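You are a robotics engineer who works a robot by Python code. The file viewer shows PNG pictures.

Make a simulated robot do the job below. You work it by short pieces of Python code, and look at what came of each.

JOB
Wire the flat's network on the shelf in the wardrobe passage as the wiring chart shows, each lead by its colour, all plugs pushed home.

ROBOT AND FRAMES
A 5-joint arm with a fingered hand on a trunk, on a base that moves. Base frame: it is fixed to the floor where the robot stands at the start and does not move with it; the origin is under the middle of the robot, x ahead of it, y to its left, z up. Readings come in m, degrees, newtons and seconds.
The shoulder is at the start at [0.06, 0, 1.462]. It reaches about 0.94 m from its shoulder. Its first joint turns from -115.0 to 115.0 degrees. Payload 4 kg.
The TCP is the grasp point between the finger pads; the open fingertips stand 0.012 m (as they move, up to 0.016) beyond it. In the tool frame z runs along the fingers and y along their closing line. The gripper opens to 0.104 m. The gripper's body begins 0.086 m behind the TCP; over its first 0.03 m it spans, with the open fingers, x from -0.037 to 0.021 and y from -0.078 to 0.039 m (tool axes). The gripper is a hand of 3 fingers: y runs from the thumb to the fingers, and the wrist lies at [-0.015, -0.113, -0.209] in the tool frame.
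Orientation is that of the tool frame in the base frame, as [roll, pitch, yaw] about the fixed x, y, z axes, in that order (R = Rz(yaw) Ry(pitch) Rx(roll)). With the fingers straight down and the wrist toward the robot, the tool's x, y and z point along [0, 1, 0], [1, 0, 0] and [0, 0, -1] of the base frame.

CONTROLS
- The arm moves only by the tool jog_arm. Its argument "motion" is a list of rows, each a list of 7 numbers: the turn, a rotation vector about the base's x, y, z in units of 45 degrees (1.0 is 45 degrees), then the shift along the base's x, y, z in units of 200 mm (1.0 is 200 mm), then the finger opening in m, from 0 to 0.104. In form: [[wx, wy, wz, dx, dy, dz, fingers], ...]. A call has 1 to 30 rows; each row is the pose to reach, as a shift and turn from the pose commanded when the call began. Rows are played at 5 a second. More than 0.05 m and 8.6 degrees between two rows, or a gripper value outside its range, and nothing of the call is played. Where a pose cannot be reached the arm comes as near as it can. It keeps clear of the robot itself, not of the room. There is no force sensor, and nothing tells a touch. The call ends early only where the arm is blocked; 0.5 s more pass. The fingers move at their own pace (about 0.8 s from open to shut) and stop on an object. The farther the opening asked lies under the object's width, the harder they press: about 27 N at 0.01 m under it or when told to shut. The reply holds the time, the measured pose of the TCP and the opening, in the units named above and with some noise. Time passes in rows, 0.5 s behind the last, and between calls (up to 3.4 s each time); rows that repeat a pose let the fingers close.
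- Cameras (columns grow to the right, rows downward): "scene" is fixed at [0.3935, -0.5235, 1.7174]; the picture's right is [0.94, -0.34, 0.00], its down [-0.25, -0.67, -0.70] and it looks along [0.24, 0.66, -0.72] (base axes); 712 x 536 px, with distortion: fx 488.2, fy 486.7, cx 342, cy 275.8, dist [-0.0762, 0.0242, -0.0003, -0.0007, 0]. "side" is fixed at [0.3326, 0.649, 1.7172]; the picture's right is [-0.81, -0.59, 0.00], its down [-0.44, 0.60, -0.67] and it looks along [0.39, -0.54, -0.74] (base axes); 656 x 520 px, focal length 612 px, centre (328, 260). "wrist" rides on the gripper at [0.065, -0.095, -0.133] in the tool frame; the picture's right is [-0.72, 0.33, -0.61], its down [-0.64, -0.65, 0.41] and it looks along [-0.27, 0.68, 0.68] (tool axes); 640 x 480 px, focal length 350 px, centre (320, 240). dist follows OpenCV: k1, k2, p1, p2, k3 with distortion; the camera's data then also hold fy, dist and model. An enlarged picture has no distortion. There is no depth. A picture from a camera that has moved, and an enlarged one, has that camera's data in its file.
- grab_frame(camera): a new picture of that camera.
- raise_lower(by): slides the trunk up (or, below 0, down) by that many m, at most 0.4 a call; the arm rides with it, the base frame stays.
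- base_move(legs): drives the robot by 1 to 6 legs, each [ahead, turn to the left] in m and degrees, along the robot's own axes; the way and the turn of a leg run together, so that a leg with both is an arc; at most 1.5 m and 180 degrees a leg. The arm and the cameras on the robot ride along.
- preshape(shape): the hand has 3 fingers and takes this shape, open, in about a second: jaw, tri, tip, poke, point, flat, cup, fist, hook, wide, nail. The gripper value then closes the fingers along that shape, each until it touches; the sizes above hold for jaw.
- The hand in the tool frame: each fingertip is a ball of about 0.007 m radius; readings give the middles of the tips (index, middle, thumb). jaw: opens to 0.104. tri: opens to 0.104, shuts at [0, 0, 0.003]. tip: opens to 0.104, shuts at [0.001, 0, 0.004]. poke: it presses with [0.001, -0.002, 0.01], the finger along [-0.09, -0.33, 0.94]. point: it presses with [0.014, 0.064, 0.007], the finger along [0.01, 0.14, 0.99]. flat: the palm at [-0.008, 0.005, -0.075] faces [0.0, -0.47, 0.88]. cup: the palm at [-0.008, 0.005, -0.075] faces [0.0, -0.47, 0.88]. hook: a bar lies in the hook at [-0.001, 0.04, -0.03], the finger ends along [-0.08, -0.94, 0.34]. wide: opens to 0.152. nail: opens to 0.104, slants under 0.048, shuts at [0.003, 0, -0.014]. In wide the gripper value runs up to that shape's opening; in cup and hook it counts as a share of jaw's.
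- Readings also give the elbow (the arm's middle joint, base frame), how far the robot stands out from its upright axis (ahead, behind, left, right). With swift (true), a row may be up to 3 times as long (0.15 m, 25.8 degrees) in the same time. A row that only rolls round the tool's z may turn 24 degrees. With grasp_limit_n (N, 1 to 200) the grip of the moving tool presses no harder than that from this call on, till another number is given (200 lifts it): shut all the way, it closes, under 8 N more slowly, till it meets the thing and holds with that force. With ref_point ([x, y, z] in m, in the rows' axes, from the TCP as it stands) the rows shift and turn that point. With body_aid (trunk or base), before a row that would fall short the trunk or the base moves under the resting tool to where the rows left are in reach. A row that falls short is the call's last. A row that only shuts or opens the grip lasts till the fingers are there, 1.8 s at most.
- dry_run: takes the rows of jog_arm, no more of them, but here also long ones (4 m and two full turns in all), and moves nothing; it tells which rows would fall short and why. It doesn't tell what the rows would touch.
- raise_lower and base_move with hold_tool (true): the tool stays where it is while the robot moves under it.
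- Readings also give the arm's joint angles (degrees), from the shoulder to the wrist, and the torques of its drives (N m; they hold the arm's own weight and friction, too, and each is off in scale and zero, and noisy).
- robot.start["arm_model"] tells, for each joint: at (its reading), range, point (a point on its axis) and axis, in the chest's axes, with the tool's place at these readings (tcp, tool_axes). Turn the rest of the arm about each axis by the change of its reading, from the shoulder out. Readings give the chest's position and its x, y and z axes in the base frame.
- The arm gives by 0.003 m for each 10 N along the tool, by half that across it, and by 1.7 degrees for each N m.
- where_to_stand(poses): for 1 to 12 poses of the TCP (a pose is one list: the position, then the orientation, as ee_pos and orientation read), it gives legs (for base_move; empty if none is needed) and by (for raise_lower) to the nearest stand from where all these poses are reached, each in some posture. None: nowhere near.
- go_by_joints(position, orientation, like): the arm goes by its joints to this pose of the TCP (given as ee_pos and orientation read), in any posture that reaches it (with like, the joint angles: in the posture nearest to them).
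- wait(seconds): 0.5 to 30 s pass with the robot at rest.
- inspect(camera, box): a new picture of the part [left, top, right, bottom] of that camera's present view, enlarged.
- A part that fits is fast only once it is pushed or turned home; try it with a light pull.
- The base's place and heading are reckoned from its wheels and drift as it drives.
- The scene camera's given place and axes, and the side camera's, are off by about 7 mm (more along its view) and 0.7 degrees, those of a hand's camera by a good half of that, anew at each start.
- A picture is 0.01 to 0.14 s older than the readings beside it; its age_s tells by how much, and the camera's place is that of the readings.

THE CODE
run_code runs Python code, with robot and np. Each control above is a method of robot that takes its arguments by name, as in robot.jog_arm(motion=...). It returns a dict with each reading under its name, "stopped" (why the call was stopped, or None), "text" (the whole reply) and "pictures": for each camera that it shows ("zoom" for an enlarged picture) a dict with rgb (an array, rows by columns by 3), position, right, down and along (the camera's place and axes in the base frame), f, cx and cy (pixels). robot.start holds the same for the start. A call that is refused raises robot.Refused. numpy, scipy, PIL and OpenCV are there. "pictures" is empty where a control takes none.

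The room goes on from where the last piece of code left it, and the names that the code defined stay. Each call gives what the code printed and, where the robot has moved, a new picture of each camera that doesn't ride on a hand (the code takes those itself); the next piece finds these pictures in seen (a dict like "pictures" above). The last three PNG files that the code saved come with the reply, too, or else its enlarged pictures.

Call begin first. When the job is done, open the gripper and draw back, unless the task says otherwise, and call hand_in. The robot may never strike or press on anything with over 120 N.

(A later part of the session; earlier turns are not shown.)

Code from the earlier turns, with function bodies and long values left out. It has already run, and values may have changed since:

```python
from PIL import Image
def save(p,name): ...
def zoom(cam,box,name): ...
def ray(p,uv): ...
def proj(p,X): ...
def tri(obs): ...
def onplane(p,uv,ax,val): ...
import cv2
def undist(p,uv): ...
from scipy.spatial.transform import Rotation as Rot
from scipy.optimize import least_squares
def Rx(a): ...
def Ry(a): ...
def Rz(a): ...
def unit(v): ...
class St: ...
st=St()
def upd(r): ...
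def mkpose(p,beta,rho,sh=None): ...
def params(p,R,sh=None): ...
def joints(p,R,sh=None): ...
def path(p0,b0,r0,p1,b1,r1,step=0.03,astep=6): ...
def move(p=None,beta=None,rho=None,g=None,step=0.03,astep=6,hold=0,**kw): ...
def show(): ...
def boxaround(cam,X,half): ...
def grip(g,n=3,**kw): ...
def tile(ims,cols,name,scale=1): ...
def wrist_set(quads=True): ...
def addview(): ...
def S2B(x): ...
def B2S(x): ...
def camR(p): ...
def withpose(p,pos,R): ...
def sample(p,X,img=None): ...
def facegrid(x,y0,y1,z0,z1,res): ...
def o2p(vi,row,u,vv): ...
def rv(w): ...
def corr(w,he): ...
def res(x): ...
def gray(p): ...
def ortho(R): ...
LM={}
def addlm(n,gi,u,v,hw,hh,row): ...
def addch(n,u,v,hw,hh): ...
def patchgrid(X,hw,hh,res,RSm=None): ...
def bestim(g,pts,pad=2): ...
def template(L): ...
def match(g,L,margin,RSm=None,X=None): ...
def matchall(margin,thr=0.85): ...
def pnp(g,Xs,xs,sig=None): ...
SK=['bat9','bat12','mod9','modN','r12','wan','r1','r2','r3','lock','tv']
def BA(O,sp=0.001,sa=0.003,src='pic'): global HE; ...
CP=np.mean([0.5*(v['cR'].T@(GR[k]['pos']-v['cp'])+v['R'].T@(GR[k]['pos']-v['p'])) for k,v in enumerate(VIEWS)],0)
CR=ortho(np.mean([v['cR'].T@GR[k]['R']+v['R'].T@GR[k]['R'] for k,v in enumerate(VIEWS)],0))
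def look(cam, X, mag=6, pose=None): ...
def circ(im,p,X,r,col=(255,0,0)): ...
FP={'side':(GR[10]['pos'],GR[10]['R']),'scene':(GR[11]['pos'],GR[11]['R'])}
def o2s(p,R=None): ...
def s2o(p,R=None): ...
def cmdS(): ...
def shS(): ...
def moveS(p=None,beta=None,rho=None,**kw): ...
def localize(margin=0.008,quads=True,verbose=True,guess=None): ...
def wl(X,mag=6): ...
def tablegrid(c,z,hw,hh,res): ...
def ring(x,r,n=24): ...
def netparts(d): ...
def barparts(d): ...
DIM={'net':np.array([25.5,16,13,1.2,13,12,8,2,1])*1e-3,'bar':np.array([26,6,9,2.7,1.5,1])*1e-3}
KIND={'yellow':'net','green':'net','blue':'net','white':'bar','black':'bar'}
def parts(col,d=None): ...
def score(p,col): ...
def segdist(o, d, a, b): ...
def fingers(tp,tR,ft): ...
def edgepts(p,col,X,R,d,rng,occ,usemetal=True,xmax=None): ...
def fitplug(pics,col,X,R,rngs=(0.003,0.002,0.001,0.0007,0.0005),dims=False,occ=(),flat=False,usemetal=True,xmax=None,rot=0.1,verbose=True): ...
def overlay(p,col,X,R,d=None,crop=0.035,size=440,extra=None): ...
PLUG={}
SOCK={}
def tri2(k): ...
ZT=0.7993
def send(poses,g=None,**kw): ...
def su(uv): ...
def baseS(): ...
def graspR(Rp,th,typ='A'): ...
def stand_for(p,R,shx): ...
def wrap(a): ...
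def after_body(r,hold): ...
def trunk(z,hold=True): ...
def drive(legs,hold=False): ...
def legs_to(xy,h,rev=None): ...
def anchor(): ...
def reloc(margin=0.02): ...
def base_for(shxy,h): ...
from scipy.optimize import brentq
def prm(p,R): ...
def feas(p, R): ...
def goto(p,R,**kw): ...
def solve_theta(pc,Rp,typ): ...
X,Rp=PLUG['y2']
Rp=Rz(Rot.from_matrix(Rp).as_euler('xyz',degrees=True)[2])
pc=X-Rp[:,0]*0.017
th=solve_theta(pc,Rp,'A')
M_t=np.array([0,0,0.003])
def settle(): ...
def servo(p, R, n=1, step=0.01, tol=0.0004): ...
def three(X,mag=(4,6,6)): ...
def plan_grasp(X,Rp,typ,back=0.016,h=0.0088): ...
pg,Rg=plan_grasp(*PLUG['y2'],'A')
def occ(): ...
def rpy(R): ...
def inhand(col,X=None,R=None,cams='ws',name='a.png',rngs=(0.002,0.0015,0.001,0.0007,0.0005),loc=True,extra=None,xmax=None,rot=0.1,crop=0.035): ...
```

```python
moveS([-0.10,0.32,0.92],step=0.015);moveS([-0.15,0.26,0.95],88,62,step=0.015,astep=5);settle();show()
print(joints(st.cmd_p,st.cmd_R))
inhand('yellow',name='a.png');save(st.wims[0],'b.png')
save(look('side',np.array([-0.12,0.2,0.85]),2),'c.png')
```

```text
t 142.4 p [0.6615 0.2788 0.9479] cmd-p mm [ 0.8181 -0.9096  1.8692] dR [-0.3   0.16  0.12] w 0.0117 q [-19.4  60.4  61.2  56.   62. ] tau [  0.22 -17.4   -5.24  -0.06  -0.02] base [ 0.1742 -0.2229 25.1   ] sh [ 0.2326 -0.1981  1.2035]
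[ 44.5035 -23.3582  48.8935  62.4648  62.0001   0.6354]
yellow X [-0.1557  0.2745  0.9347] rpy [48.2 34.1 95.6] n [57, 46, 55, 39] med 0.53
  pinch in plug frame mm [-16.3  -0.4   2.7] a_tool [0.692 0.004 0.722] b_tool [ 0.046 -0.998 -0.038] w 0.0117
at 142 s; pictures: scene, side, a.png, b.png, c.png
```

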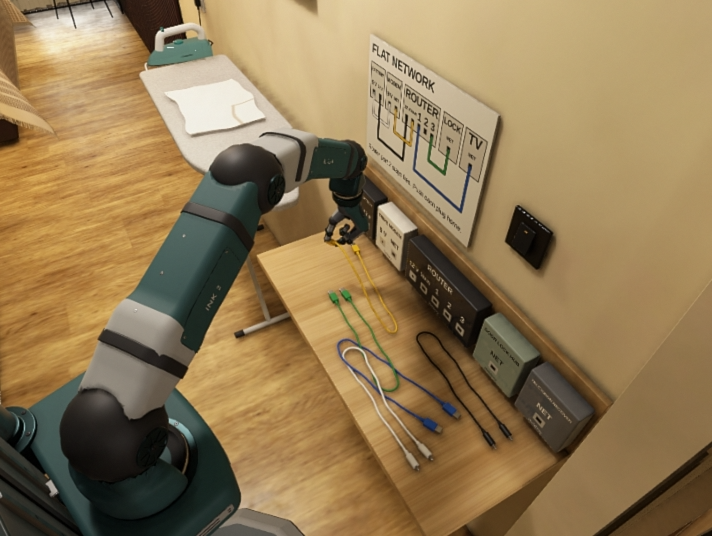

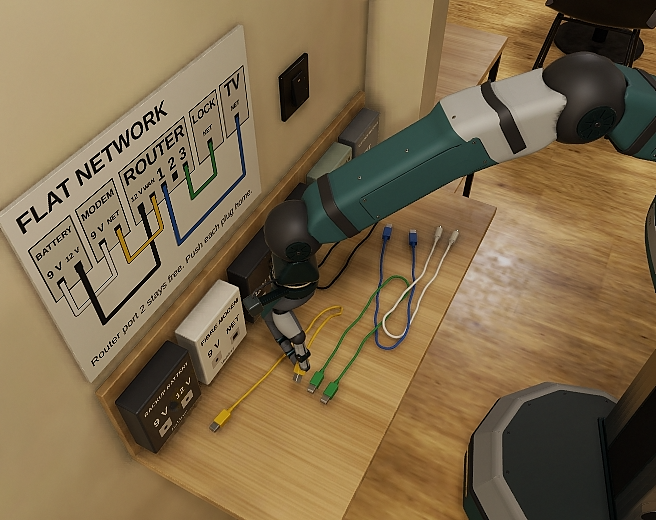

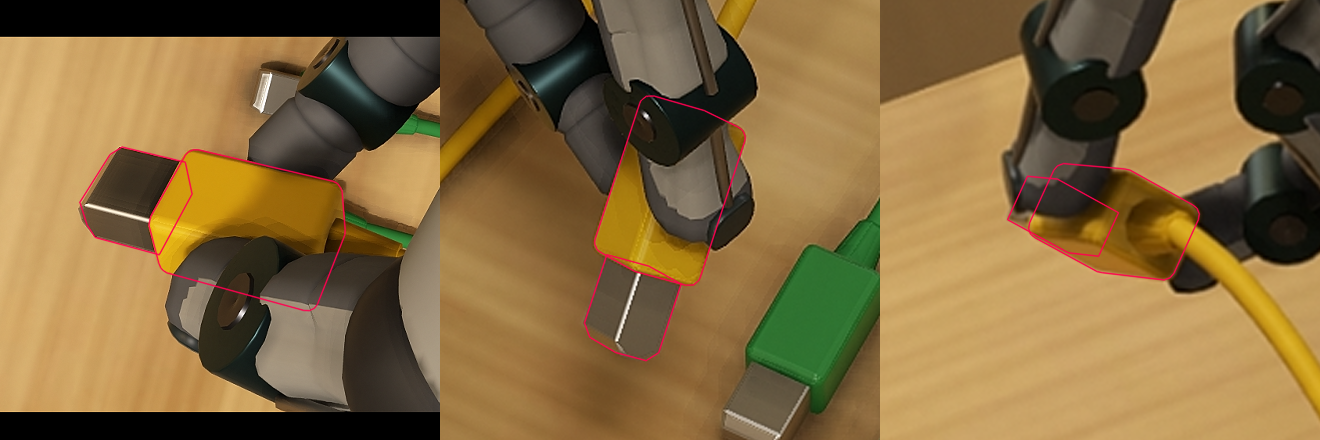

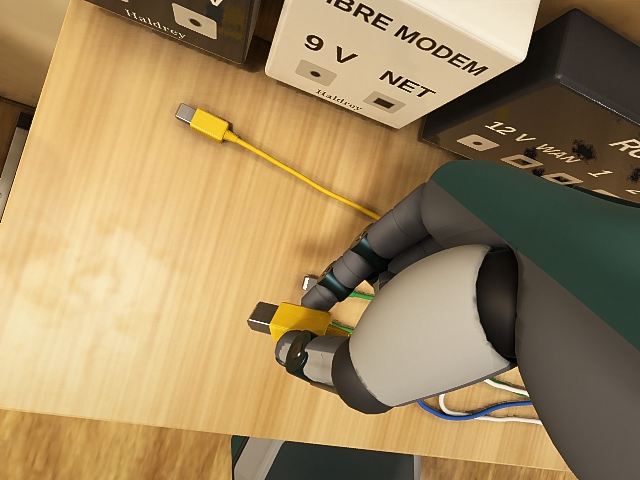

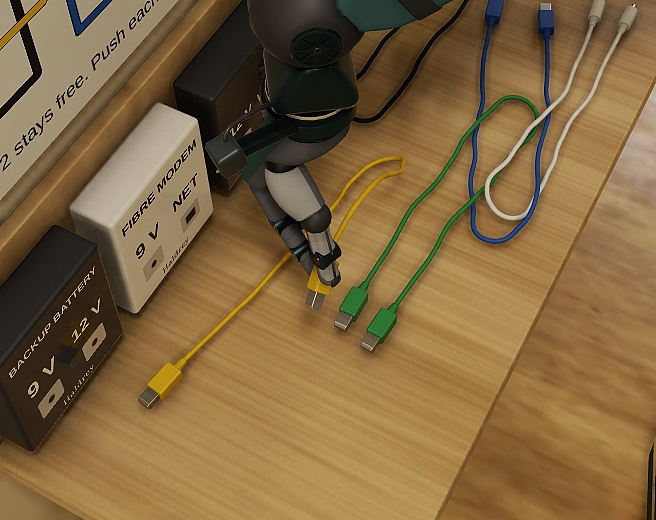

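```python
grip(0.0,3,grasp_limit_n=200)
moveS([-0.17,0.25,0.94],90,62,step=0.015);settle();reloc(0.008)
b=baseS();print(b)
drive([[0,90-b[2]],[0.42,0]],True);show();reloc(0.025)
b=baseS();drive([[0,-90],[0,-b[2]]],True);show();reloc(0.025)
inhand('yellow',name='a.png',loc=False);
```

```text
loc n=10 med=0.03px tcp [-0.1709  0.2503  0.9392] true-cmd mm [-0.94  0.26 -0.83] deg [ 0.36 -0.28 -0.  ]
anchored: base [-0.6945 -0.176  17.7934] sh [-0.6373 -0.1577  1.2029]
[-0.6945 -0.176  17.7934]
base [-0.6707  0.2523 86.3279] sh [-0.6669  0.3122  1.2011]
t 163.3 p [0.6581 0.2577 0.9388] cmd-p mm [0. 0. 0.] dR [ 0.07 -0.   -0.03] w 0.0107 q [97.  47.  89.8 43.3 15.7] tau [  0.24 -15.18  -4.41   0.    -0.02] base [ 0.1498  0.2036 93.7   ] sh [0.144  0.2643 1.2017]
loc n=9 med=0.03px tcp [-0.1679  0.2561  0.9386] true-cmd mm [-10.24  15.38   0.39] deg [ 0.1  -0.06  1.39]
anchored: base [-0.6811  0.2553 87.7142] sh [-0.6787  0.3152  1.2015]
base [ -0.682    0.2545 -84.5252] sh [-0.6762  0.1948  1.2022]
t 189.0 p [0.6519 0.2876 0.9387] cmd-p mm [0. 0. 0.] dR [-0. -0.  0.] w 0.0112 q [-91.5  46.2  91.2  42.8  28.4] tau [ -0.18 -14.73  -4.32   0.09  -0.03] base [  0.1473   0.204  -78.7   ] sh [0.1587 0.1448 1.2024]
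localize failed 0
Traceback (most recent call last):
  File "code29", line 5, in <module>
    b=baseS();drive([[0,-90],[0,-b[2]]],True);show();reloc(0.025)
                                                     ~~~~~^^^^^^^
  File "code24", line 28, in reloc
    if localize(margin) is None:raise Exception('no localisation')
                                ^^^^^^^^^^^^^^^^^^^^^^^^^^^^^^^^^^
Exception: no localisation
at 189 s; pictures: scene, side, 280_zoom.png, 281_zoom.png, 282_zoom.png
```

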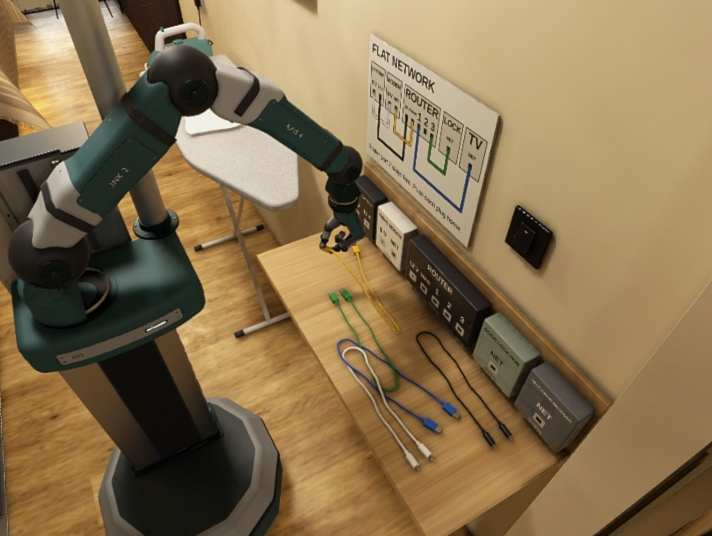

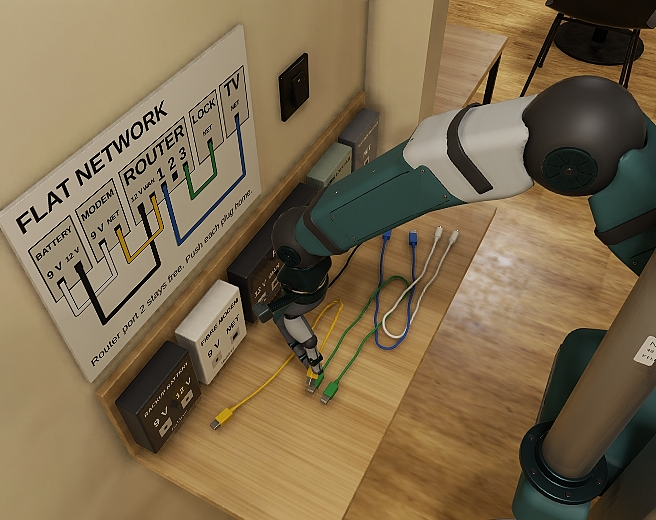

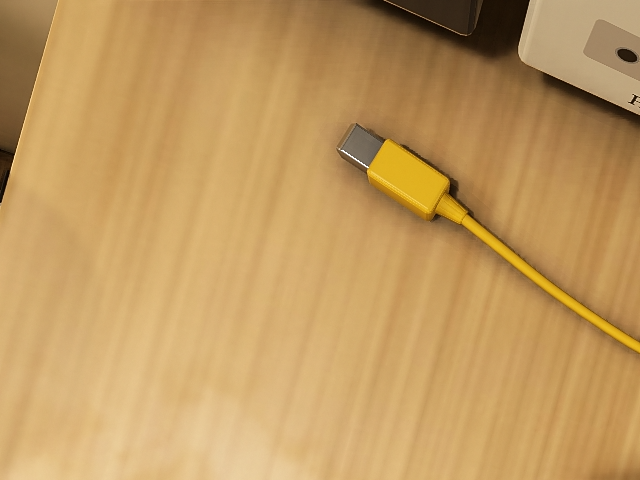

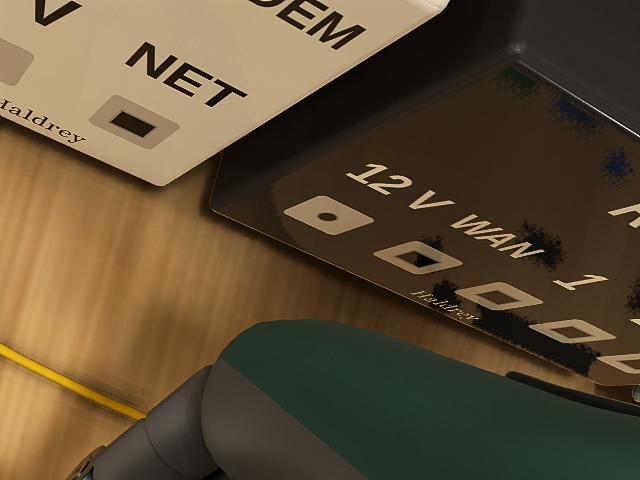

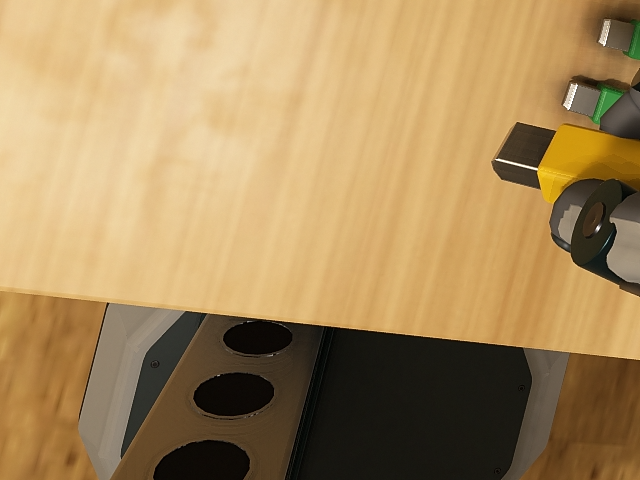

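```python
def reloc(margin=0.02):
    ims=wrist_set(False);gray(ims[0]);p,R=cmdS();c=o2s(st.cp);best=(-1,)
    for dy in [0,-1.5,1.5,-3,3,-4.5,4.5,-6,6]:
        D=Rz(dy);pp=c+D@(p-c);g=dict(ims=ims,pos=pp+D@R@CP,R=D@R@CR)
        M=[(L['X'],m[0]) for n,L in LM.items() if n not in SK for m in [match(g,L,margin)] if m and m[1]>0.8]
        if len(M)>best[0]:best=(len(M),dy,M,g)
        if len(M)>=8:break
    n,dy,M,g=best
    if n<3:raise Exception('no localisation')
    Xs=np.array([m[0] for m in M]);xs=np.array([m[1] for m in M])
    def f(x):
        d=(Xs-(g['pos']+x[:3]))@(Rz(x[3])@g['R']);return np.concatenate([((d[:,:2]/d[:,2:]-xs)*350).ravel(),x[:3]/[0.03,0.03,0.003],x[3:]/2])
    s=least_squares(f,np.zeros(4),loss='cauchy',f_scale=3,x_scale=[.001,.001,.001,.1])
    Rn=Rz(s.x[3])@g['R']@CR.T;pn=g['pos']+s.x[:3]-Rn@CP
    print('coarse',n,dy,'shift mm',((pn-p)*1000).round(1),'yaw',round(dy+s.x[3],2))
    if localize(0.006,guess=(pn,Rn)) is None:raise Exception('no localisation')
    anchor()
reloc()
inhand('yellow',name='a.png',loc=False);
```

```text
coarse 4 -3 shift mm [  3.2 -33.3   0.2] yaw -4.07
loc n=9 med=0.04px tcp [-0.168   0.2532  0.9389] true-cmd mm [-0.15 -0.09  0.22] deg [ 0.15 -0.03  0.02]
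anchored: base [ -0.6799   0.2574 -88.5771] sh [-0.6784  0.1974  1.2026]
yellow X [-0.1733  0.2668  0.9264] rpy [50.5 33.3 96.5] n [62, 45, 54, 44] med 0.66
  pinch in plug frame mm [-16.6  -0.4   2.4] a_tool [ 0.71  -0.018  0.704] b_tool [ 0.026 -0.998 -0.051] w 0.0112
at 189 s; pictures: a.png
```

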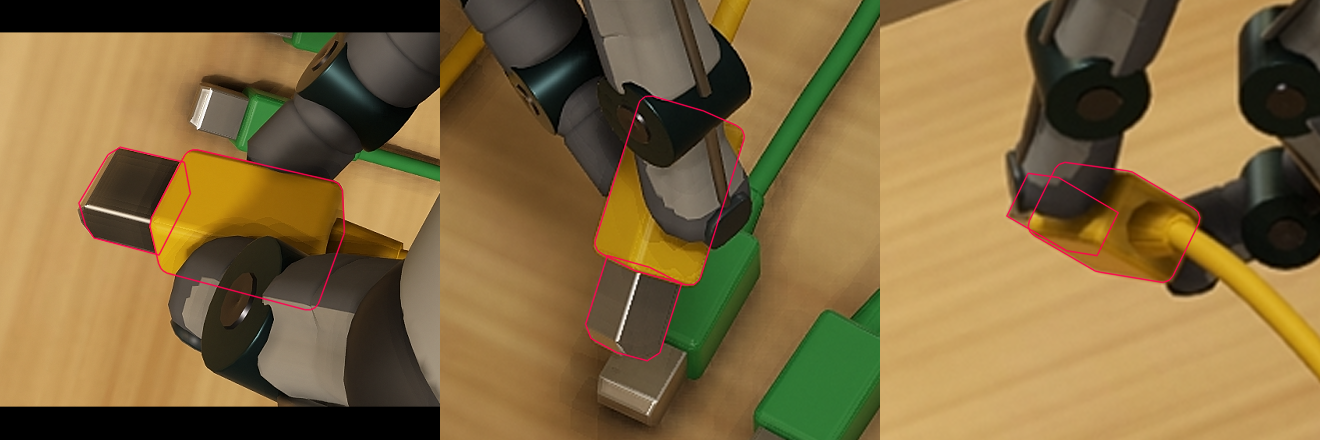

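```python
_drive=drive
def drive(legs,hold=False):
    h0=baseS()[2];tot=sum(l[1] for l in legs);_drive(legs,hold)
    dh=tot+wrap(baseS()[2]-h0-tot);c=o2s(st.cp);D=Rz(0.022*dh)
    st.Rso=D@st.Rso;st.tso=c+D@(st.tso-c)
def tool_for(X,Rp=np.eye(3)):
    R=Rp@st.hR.T;return X-R@st.hX,R
for shx in [-0.62,-0.63,-0.64]:print(stand_for(*tool_for(SOCK['wan']),shx))
```

```text
(array([-0.62  ,  0.7333]), np.float64(-49.299499733131995), np.float64(0.6828506857985905), array([-0.1747,  0.2156,  1.0002]))
(array([-0.63  ,  0.7449]), np.float64(-49.299499733131995), np.float64(0.698185638977281), array([-0.1747,  0.2156,  1.0002]))
(array([-0.64  ,  0.7565]), np.float64(-49.299499733131995), np.float64(0.7135205921559716), array([-0.1747,  0.2156,  1.0002]))
at 189 s; pictures: none, as the robot has not moved
```

```python
p=withpose(robot.inspect(camera='scene',box=[0,200,440,536])['pictures']['zoom'],*FP['scene']);im=p['rgb'].copy()
b=baseS()
a=np.radians(np.arange(0,360,10))
for z,r,col in [(0.2,0.286,(255,0,0)),(0.2,0.326,(0,255,255)),(0.02,0.326,(0,0,255))]:
    Q=np.stack([b[0]+r*np.cos(a),b[1]+r*np.sin(a),np.full_like(a,z)],-1);cv2.polylines(im,[proj(p,Q).round().astype(np.int32)],True,col,1,cv2.LINE_AA)
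Image.fromarray(im).resize((1068,808)).save('a.png');print(st.r['stands out'])
pf=look('scene',np.array([-0.347,0.85,0.012]));save(pf,'b.png');print(proj(pf,np.array([-0.347,0.85,0.012])))
```

```text
[0.286, 0.286, 0.596, 0.326]
[358.2976 267.2058]
at 189 s; pictures: a.png, b.png
```

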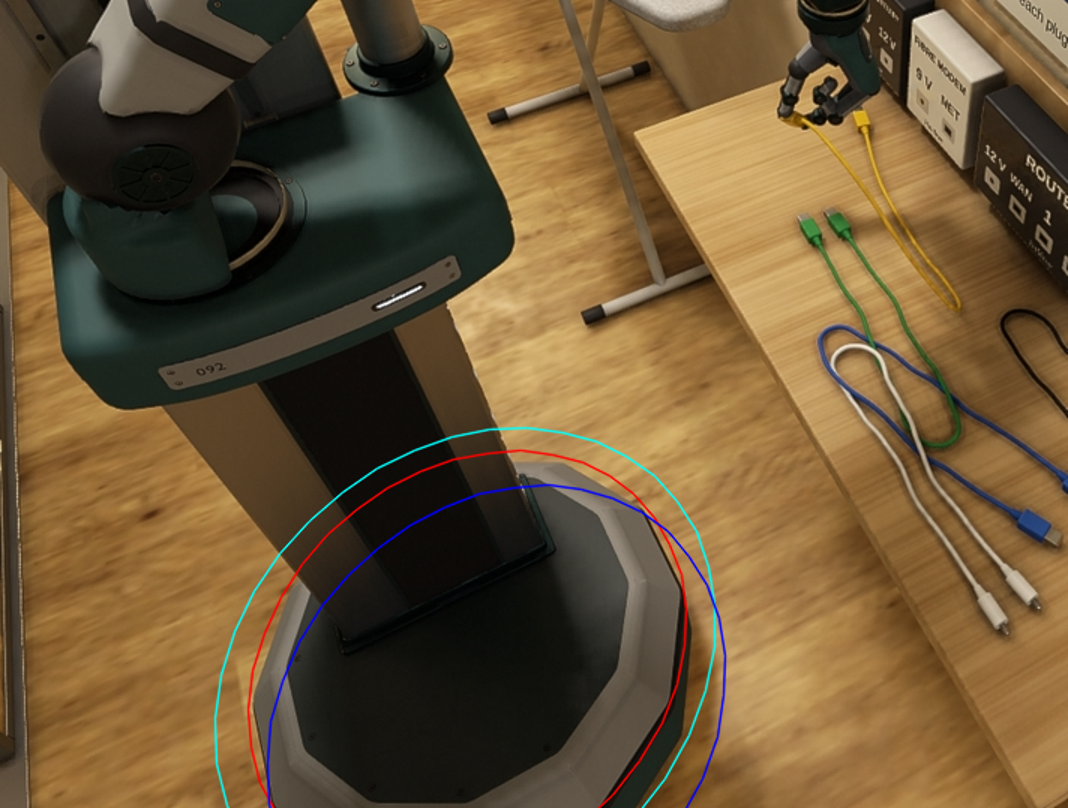

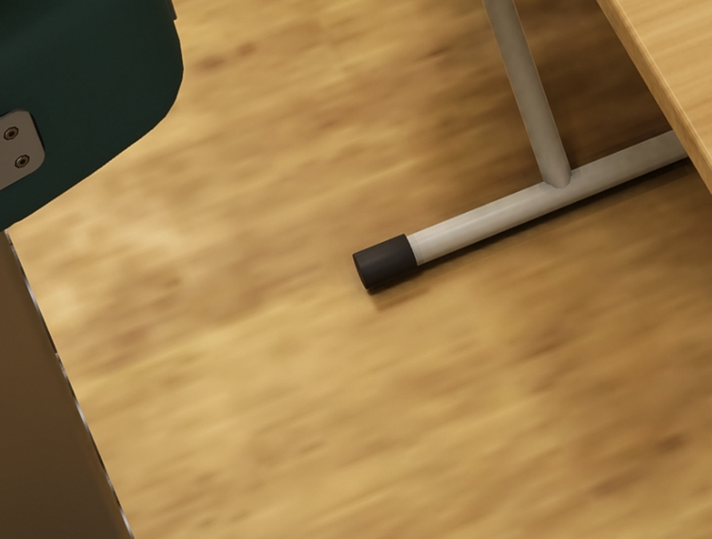

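```python
L=legs_to([-0.695,0.70],None,rev=True);print(L)
drive(L,True);reloc()
b=baseS();print('foot dist',np.hypot(b[0]+0.347,b[1]-0.84))
assert np.hypot(b[0]+0.347,b[1]-0.84)>0.35
drive([[0,-b[2]]],True);reloc();show()
```

```text
[[0, np.float64(0.5274912780892294)], [np.float64(-0.442892166111257), 0]]
base [ -0.6902   0.7049 -89.1783] sh [-0.6894  0.6449  1.2021]
coarse 4 0 shift mm [ 0.5  1.  -1.7] yaw 0.13
loc n=9 med=0.02px tcp [-0.172   0.2497  0.9387] true-cmd mm [-0.17 -0.55  0.91] deg [0.24 0.11 0.1 ]
anchored: base [ -0.6918   0.7032 -88.9519] sh [-0.6907  0.6432  1.2013]
foot dist 0.3709244762791896
base [-0.6923  0.7032 -2.2077] sh [-0.6323  0.7009  1.2013]
coarse 4 0 shift mm [ 2.3  1.4 -0.8] yaw 0.16
loc n=8 med=0.04px tcp [-0.1733  0.2481  0.9391] true-cmd mm [-0.32 -0.34  0.74] deg [0.19 0.04 0.1 ]
anchored: base [-0.6924  0.7019 -0.0373] sh [-0.6324  0.7019  1.2013]
t 212.2 p [0.6333 0.2606 0.9397] cmd-p mm [0. 0. 0.] dR [-0.05  0.04  0.02] w 0.0099 q [ 44.9  76.3  31.5  72.7 -18.6] tau [ -0.38 -18.48  -5.95   0.11   0.01] base [0.0554 0.6442 7.6   ] sh [0.1187 0.6504 1.2019]
at 212 s; pictures: scene, side, 303_zoom.png, 304_zoom.png, 305_zoom.png
```

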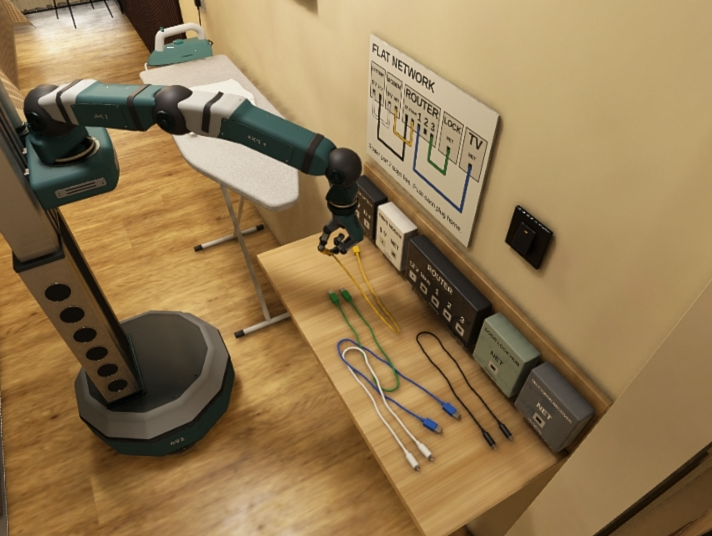

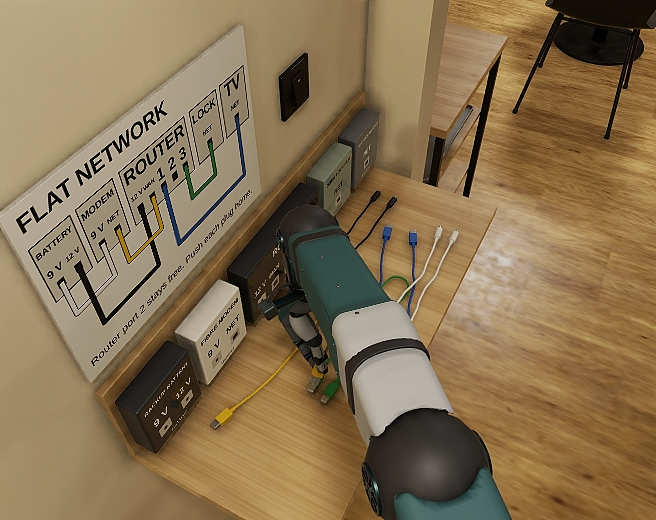

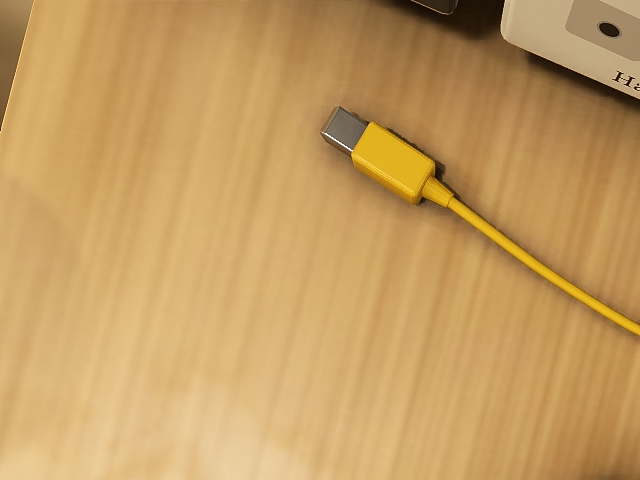

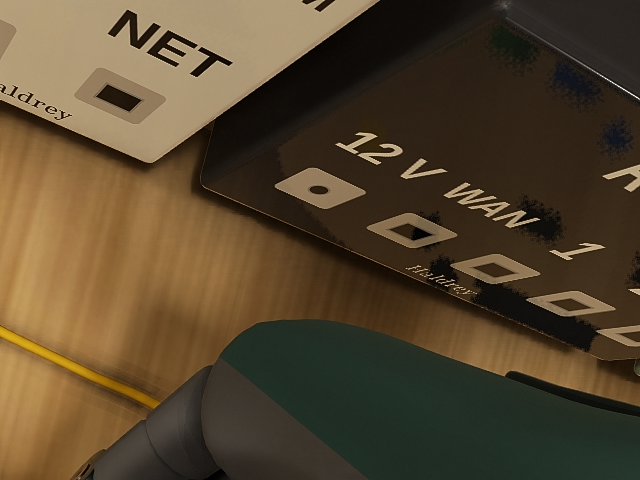

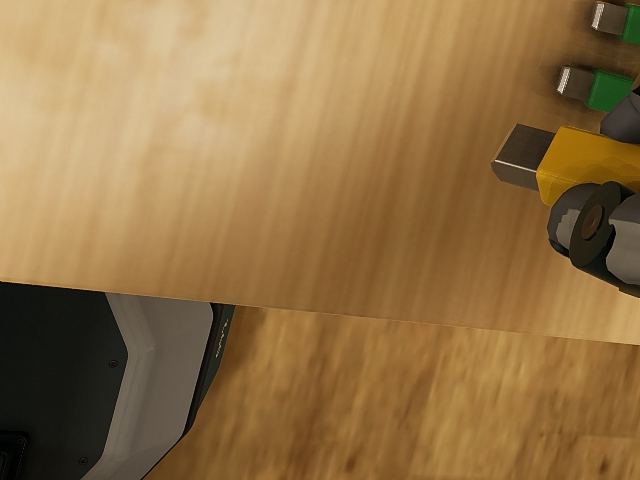

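```python
trunk(1.11)
pt,Rt=tool_for(SOCK['wan']);_,b_,r_,e_=prm(pt,Rt);print(b_,r_,e_,joints(*s2o(pt,Rt)))
moveS([-0.14,0.2,0.93],60,25,step=0.015,astep=4);moveS([-0.09,0.15,0.89],b_,r_,step=0.015,astep=4);settle();show()
inhand('yellow',cams='wc',name='a.png',rngs=(0.004,0.003,0.002,0.001,0.0007,0.0005));save(st.wims[0],'b.png')
save(look('scene',np.array([-0.12,0.12,0.83]),3),'c.png')
```

```text
32.253320975345204 57.60271267534861 -2.076891728247168 [-39.3258  -4.9405  27.9391   9.2547  57.6027   0.6773]
t 220.6 p [0.7289 0.1744 0.8898] cmd-p mm [-0.2294 -0.1223  0.8482] dR [-0.06  0.23  0.04] w 0.0106 q [ 48.2  58.9  78.2 -14.8  57.8] tau [ -0.04 -17.69  -4.94  -1.01   0.  ] base [0.0554 0.6442 7.6   ] sh [0.1191 0.6518 1.1108]
yellow X [-0.0715  0.1485  0.8861] rpy [ 3.9 -2.8 -5. ] n [59, 49, 40, 48] med 0.48
  pinch in plug frame mm [-17.1  -0.6   2.2] a_tool [0.728 0.072 0.681] b_tool [ 0.124 -0.992 -0.027] w 0.0106
at 221 s; pictures: scene, side, a.png, b.png, c.png
```

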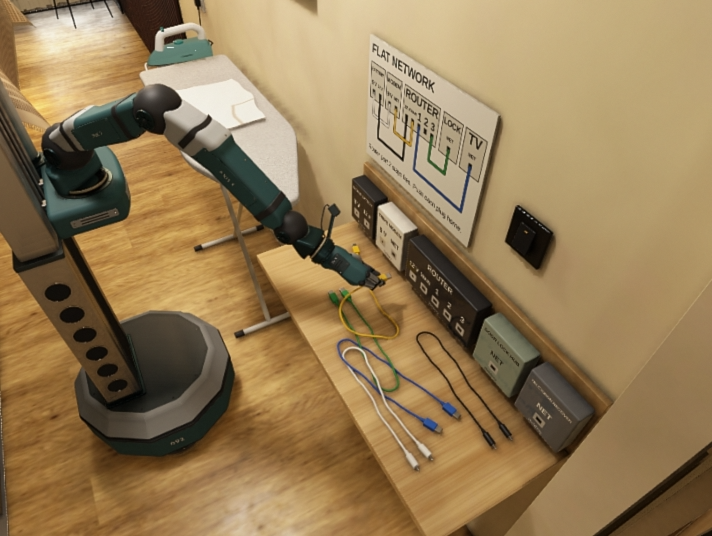

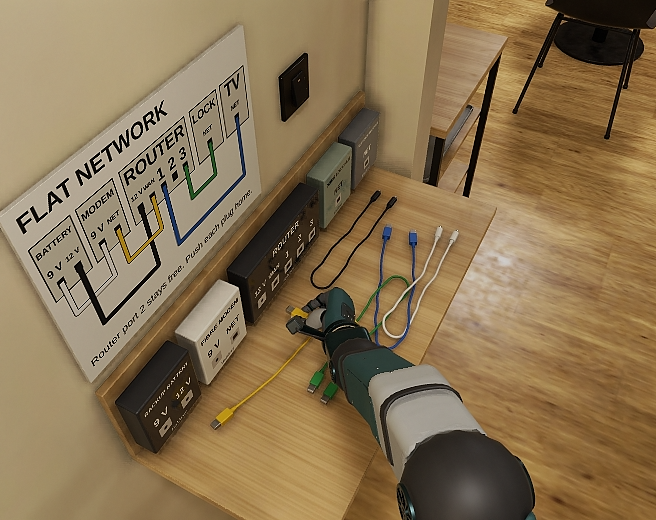

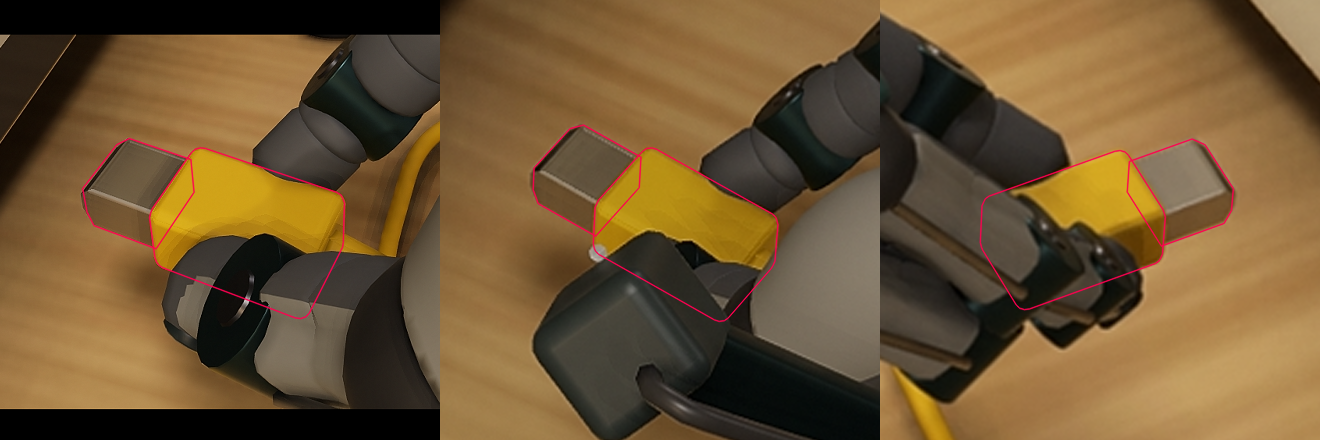

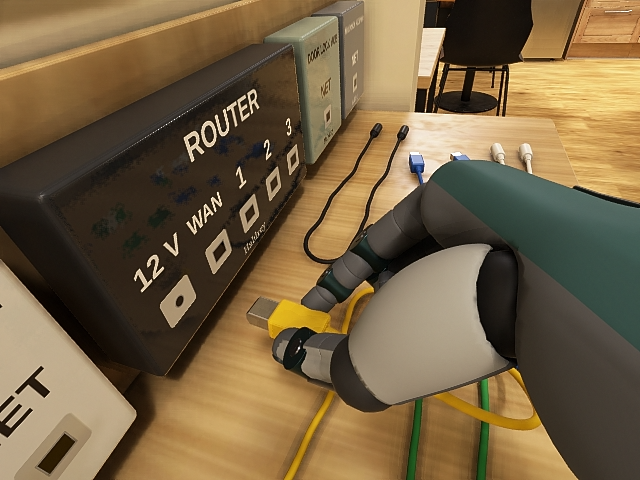

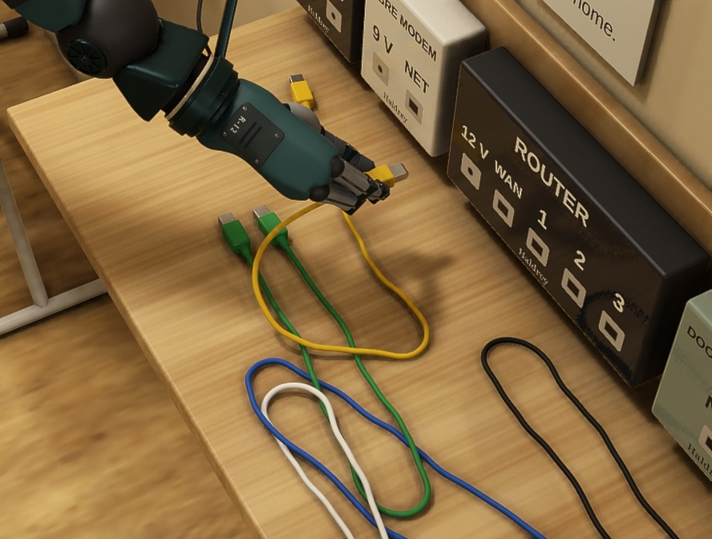

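```python
def best_pose(Xtip,col,wts=(1,1,1),Rdes=np.eye(3),sh=None):
    # feasible tool pose that puts the plug's tip at Xtip with the least tilt
    l=DIM['net'][4] if KIND[col]=='net' else DIM['bar'][2]
    tip=st.hX+st.hR[:,0]*l;_,b0,r0,_=params(st.cmd_p,st.cmd_R)
    dR=getattr(st,'dR',np.eye(3))
    def pose(x):
        R=cmdS()[1]
        for i in range(6):
            p=Xtip-dR@R@tip;R=st.Rso@mkpose(s2o(p),x[0],x[1],sh)
        return p,R
    def f(x):
        Rp=Rdes.T@dR@pose(x)[1]@st.hR
        if KIND[col]=='bar':return np.degrees(Rp[1:,0])
        return np.degrees(Rot.from_matrix(Rp).as_rotvec())*wts
    s=least_squares(f,[b0,r0]);p,R=pose(s.x)
    return p,R,s.x,rpy(dR@R@st.hR)
def tipof(col):
    l=DIM['net'][4] if KIND[col]=='net' else DIM['bar'][2]
    return st.pX+st.pR[:,0]*l
def sockshape(k):
    X=SOCK[k]
    return [X+(ring(0,0.00335) if k in('bat9','bat12','mod9','r12') else np.array([[0,a*0.0066,b*0.0046] for a,b in[(1,1),(1,-1),(-1,-1),(-1,1)]]))]
def measure(col,k,cams,name='a.png',**kw):
    inhand(col,cams=cams,name=name,extra=sockshape(k),xmax=-0.0003,**kw)
    p,R=cmdS();st.tso=st.tp-st.Rso@st.cmd_p;st.dR=st.tR@R.T
    print('  TIP - socket mm',((tipof(col)-SOCK[k])*1000).round(2),'rpy',rpy(st.pR),'tau',st.tau[[0,1,3,5,6]])
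def tipto(col,k,dx,off=(0,0),step=0.005,hold=1,**kw):
    p,R,x,e=best_pose(SOCK[k]+[dx,off[0],off[1]],col,**kw);print('plan beta,rho',x.round(1),'plug rpy',e,'D',joints(*s2o(p,R))[5].round(3))
    moveS(p,x[0],x[1],step=step,astep=3,hold=hold)
st.dR=st.tR@cmdS()[1].T;st.tso=st.tp-st.Rso@st.cmd_p
print(best_pose(SOCK['wan'],'yellow')[2:])
tipto('yellow','wan',-0.02,step=0.012);measure('yellow','wan','wc',None)
tipto('yellow','wan',-0.006);measure('yellow','wan','wc')
```

```text
(array([31.482 , 51.2924]), array([-0.4,  0.5, -1.1]))
plan beta,rho [31.5 50.8] plug rpy [-0.7  0.8 -1.8] D 0.655
yellow X [-0.034   0.0914  0.8638] rpy [-3.7  1.  -0.4] n [63, 43, 34, 44] med 0.43
  pinch in plug frame mm [-16.8  -0.6   2.5] a_tool [0.731 0.048 0.681] b_tool [ 0.071 -0.997 -0.006] w 0.0106
  TIP - socket mm [-21.11  -1.06  -0.64] rpy [-3.7  1.  -0.4] tau [ -0.19 -19.06  -5.72  -1.03   0.05]
plan beta,rho [33.5 53.8] plug rpy [-0.5  0.6 -1.1] D 0.667
yellow X [-0.0188  0.0945  0.8651] rpy [-2.6  2.   1.6] n [62, 45, 31, 33] med 0.59
  pinch in plug frame mm [-16.5  -0.8   2.3] a_tool [0.719 0.001 0.695] b_tool [ 0.012 -1.    -0.011] w 0.0104
  TIP - socket mm [-5.94  2.52  0.44] rpy [-2.6  2.   1.6] tau [ -0.02 -19.42  -6.3   -1.07   0.07]
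at 224 s; pictures: scene, side, a.png
```

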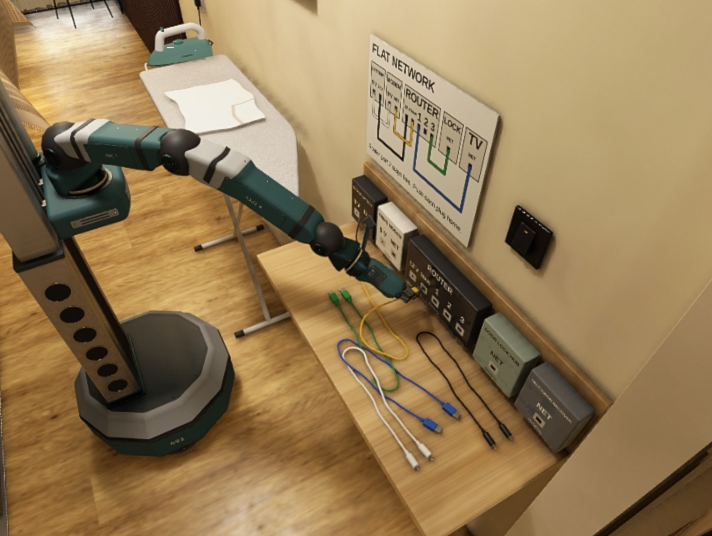

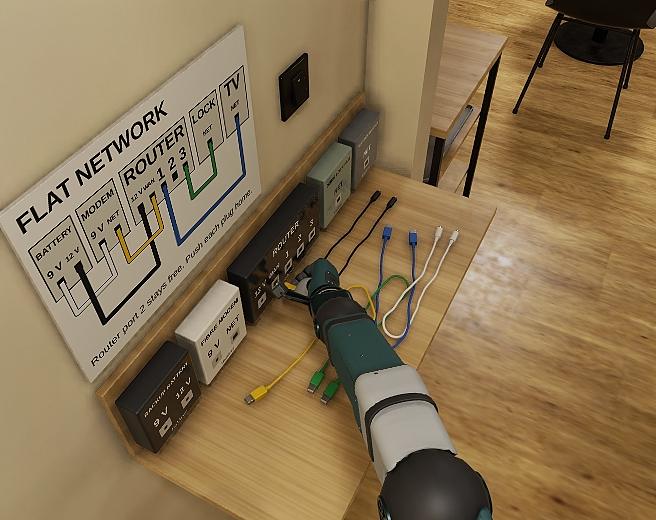

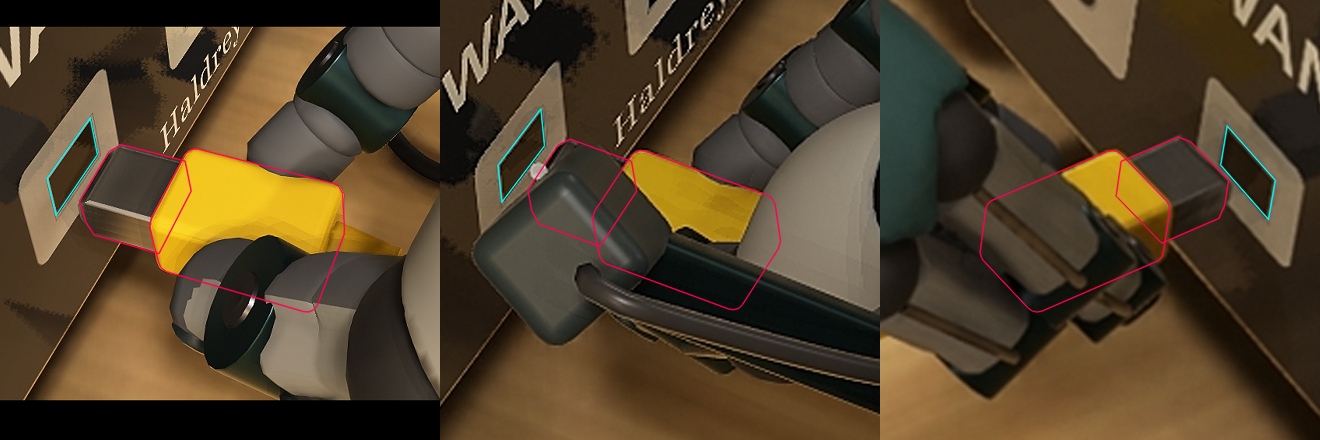

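```python
def shift(d,step=0.004,hold=1):moveS(cmdS()[0]+np.array(d),step=step,hold=hold)
def align(col,k,dx,cams,n=4,tol=0.0004,gain=1.0,**kw):
    for i in range(n):
        e=SOCK[k]+[dx,0,0]-tipof(col)
        if np.abs(e[1:]).max()<tol and abs(e[0])<0.001:break
        shift(e*gain);measure(col,k,cams,**kw)
align('yellow','wan',-0.0025,'wc')
```

```text
yellow X [-0.0155  0.0925  0.864 ] rpy [-2.9  0.7  2.7] n [64, 40, 33, 25] med 0.44
  pinch in plug frame mm [-16.5  -0.5   2.7] a_tool [ 0.734 -0.016  0.679] b_tool [-0.005 -1.    -0.018] w 0.0104
  TIP - socket mm [-2.66  0.75 -0.35] rpy [-2.9  0.7  2.7] tau [ -0.09 -19.92  -5.94  -1.19   0.  ]
yellow X [-0.0152  0.0912  0.864 ] rpy [-3.7  1.7  2.3] n [65, 44, 30, 29] med 0.52
  pinch in plug frame mm [-16.4  -0.7   2.5] a_tool [ 0.723 -0.011  0.691] b_tool [-0.011 -1.    -0.004] w 0.0104
  TIP - socket mm [-2.35 -0.64 -0.61] rpy [-3.7  1.7  2.3] tau [  0.05 -19.79  -6.18  -0.9    0.03]
yellow X [-0.0147  0.0919  0.865 ] rpy [-3.2  1.2  2.7] n [64, 46, 31, 29] med 0.63
  pinch in plug frame mm [-16.4  -0.7   2.6] a_tool [ 0.728 -0.016  0.685] b_tool [-0.008 -1.    -0.014] w 0.0104
  TIP - socket mm [-1.8   0.18  0.53] rpy [-3.2  1.2  2.7] tau [  0.06 -19.44  -5.92  -0.98  -0.06]
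yellow X [-0.0159  0.0915  0.8648] rpy [-3.4  1.5  2.4] n [65, 40, 27, 29] med 0.54
  pinch in plug frame mm [-16.4  -0.7   2.5] a_tool [ 0.725 -0.012  0.689] b_tool [-0.007 -1.    -0.01 ] w 0.0104
  TIP - socket mm [-3.   -0.35  0.29] rpy [-3.4  1.5  2.4] tau [ -0.13 -19.83  -5.99  -1.11   0.02]
at 227 s; pictures: scene, side, a.png
```

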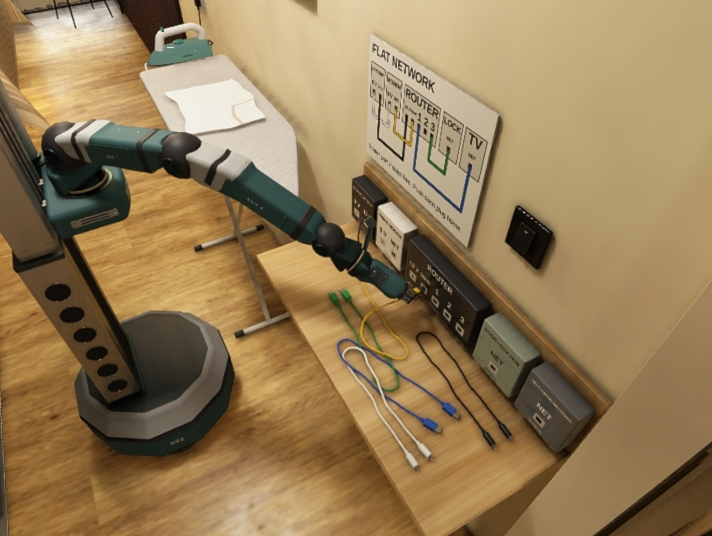

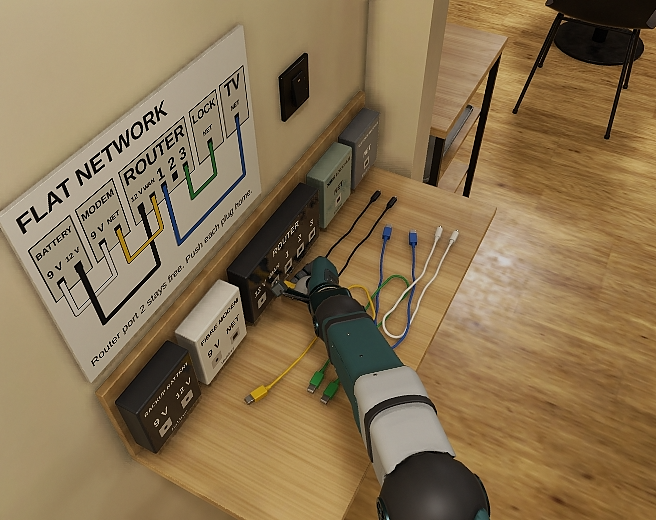

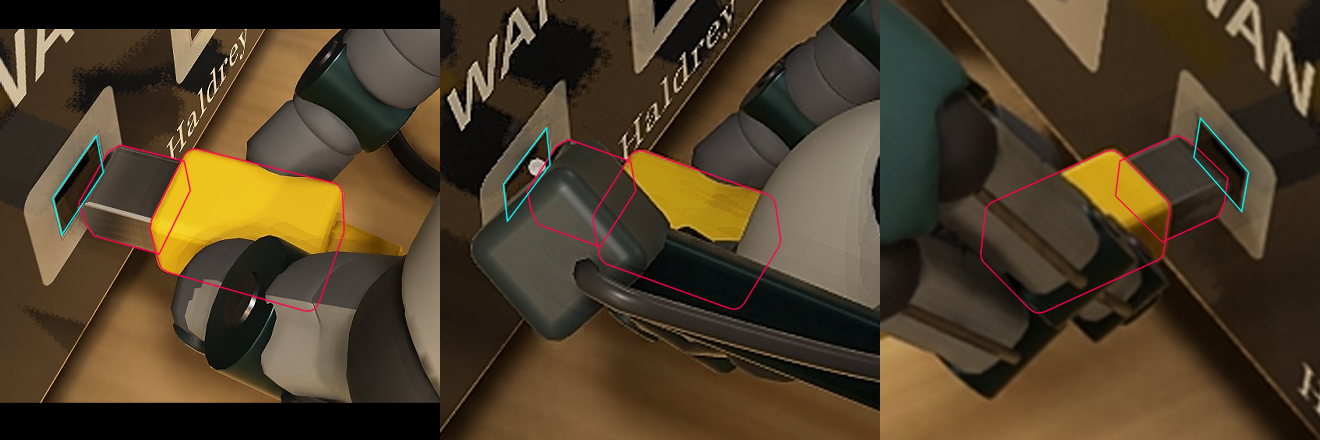

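```python
tipto('yellow','wan',-0.003);measure('yellow','wan','wc',None)
align('yellow','wan',-0.0025,'wc',gain=0.8,name=None)
shift([0.007,0,0],step=0.002);measure('yellow','wan','wc');show()
```

```text
plan beta,rho [35.1 57.9] plug rpy [ 0.1 -0.1  0.1] D 0.672
yellow X [-0.0166  0.0928  0.8639] rpy [-0.2 -0.7  0.5] n [63, 44, 37, 31] med 0.45
  pinch in plug frame mm [-16.4  -0.7   2.6] a_tool [ 0.729 -0.018  0.684] b_tool [-0.011 -1.    -0.015] w 0.0104
  TIP - socket mm [-3.68  0.51 -0.11] rpy [-0.2 -0.7  0.5] tau [  0.08 -19.34  -5.81  -0.9    0.01]
yellow X [-0.0159  0.0931  0.8652] rpy [ 0.4 -1.1 -0.6] n [65, 41, 40, 29] med 0.5
  pinch in plug frame mm [-16.7  -0.7   2.4] a_tool [0.734 0.001 0.68 ] b_tool [ 0.011 -1.    -0.01 ] w 0.0102
  TIP - socket mm [-2.96  0.64  1.18] rpy [ 0.4 -1.1 -0.6] tau [  0.32 -19.41  -5.79  -0.97   0.01]
yellow X [-0.0155  0.0918  0.8638] rpy [ 0.7 -0.6 -0.9] n [64, 46, 39, 30] med 0.52
  pinch in plug frame mm [-16.7  -0.8   2.4] a_tool [0.729 0.007 0.685] b_tool [ 0.018 -1.    -0.009] w 0.0102
  TIP - socket mm [-2.61 -0.79 -0.3 ] rpy [ 0.7 -0.6 -0.9] tau [ -0.08 -18.85  -5.64  -1.07   0.03]
yellow X [-0.0149  0.0926  0.8634] rpy [ 2.  -1.8 -1. ] n [63, 41, 40, 27] med 0.47
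  pinch in plug frame mm [-16.8  -0.6   2.6] a_tool [0.741 0.004 0.672] b_tool [ 0.026 -0.999 -0.023] w 0.0102
  TIP - socket mm [-1.96 -0.01 -0.44] rpy [ 2.  -1.8 -1. ] tau [ -0.36 -19.67  -6.52  -0.92   0.06]
yellow X [-0.0149  0.0926  0.8635] rpy [ 1.2 -1.4 -1.3] n [64, 38, 39, 28] med 0.42
  pinch in plug frame mm [-16.7  -0.8   2.4] a_tool [0.736 0.009 0.676] b_tool [ 0.021 -1.    -0.009] w 0.0102
  TIP - socket mm [-2.05 -0.09 -0.42] rpy [ 1.2 -1.4 -1.3] tau [ -0.3  -19.64  -6.15  -1.02   0.02]
yellow X [-0.0092  0.0924  0.8642] rpy [ 1.7 -0.7  0.6] n [61, 18, 37, 8] med 0.35
  pinch in plug frame mm [-15.6  -0.4   3.2] a_tool [ 0.73  -0.014  0.683] b_tool [ 0.014 -0.999 -0.035] w 0.0093
  TIP - socket mm [3.75 0.18 0.11] rpy [ 1.7 -0.7  0.6] tau [ -1.21 -18.57  -6.55  -0.91   0.09]
t 231.8 p [0.8001 0.1253 0.8702] cmd-p mm [-0.0349  0.8629 -1.1369] dR [ 0.08  0.07 -0.01] w 0.0093 q [47.6 78.7 39.   7.4 57.8] tau [ -1.21 -18.57  -6.55  -0.91   0.09] base [0.0554 0.6442 7.6   ] sh [0.119  0.652  1.1108]
at 232 s; pictures: scene, side, a.png
```

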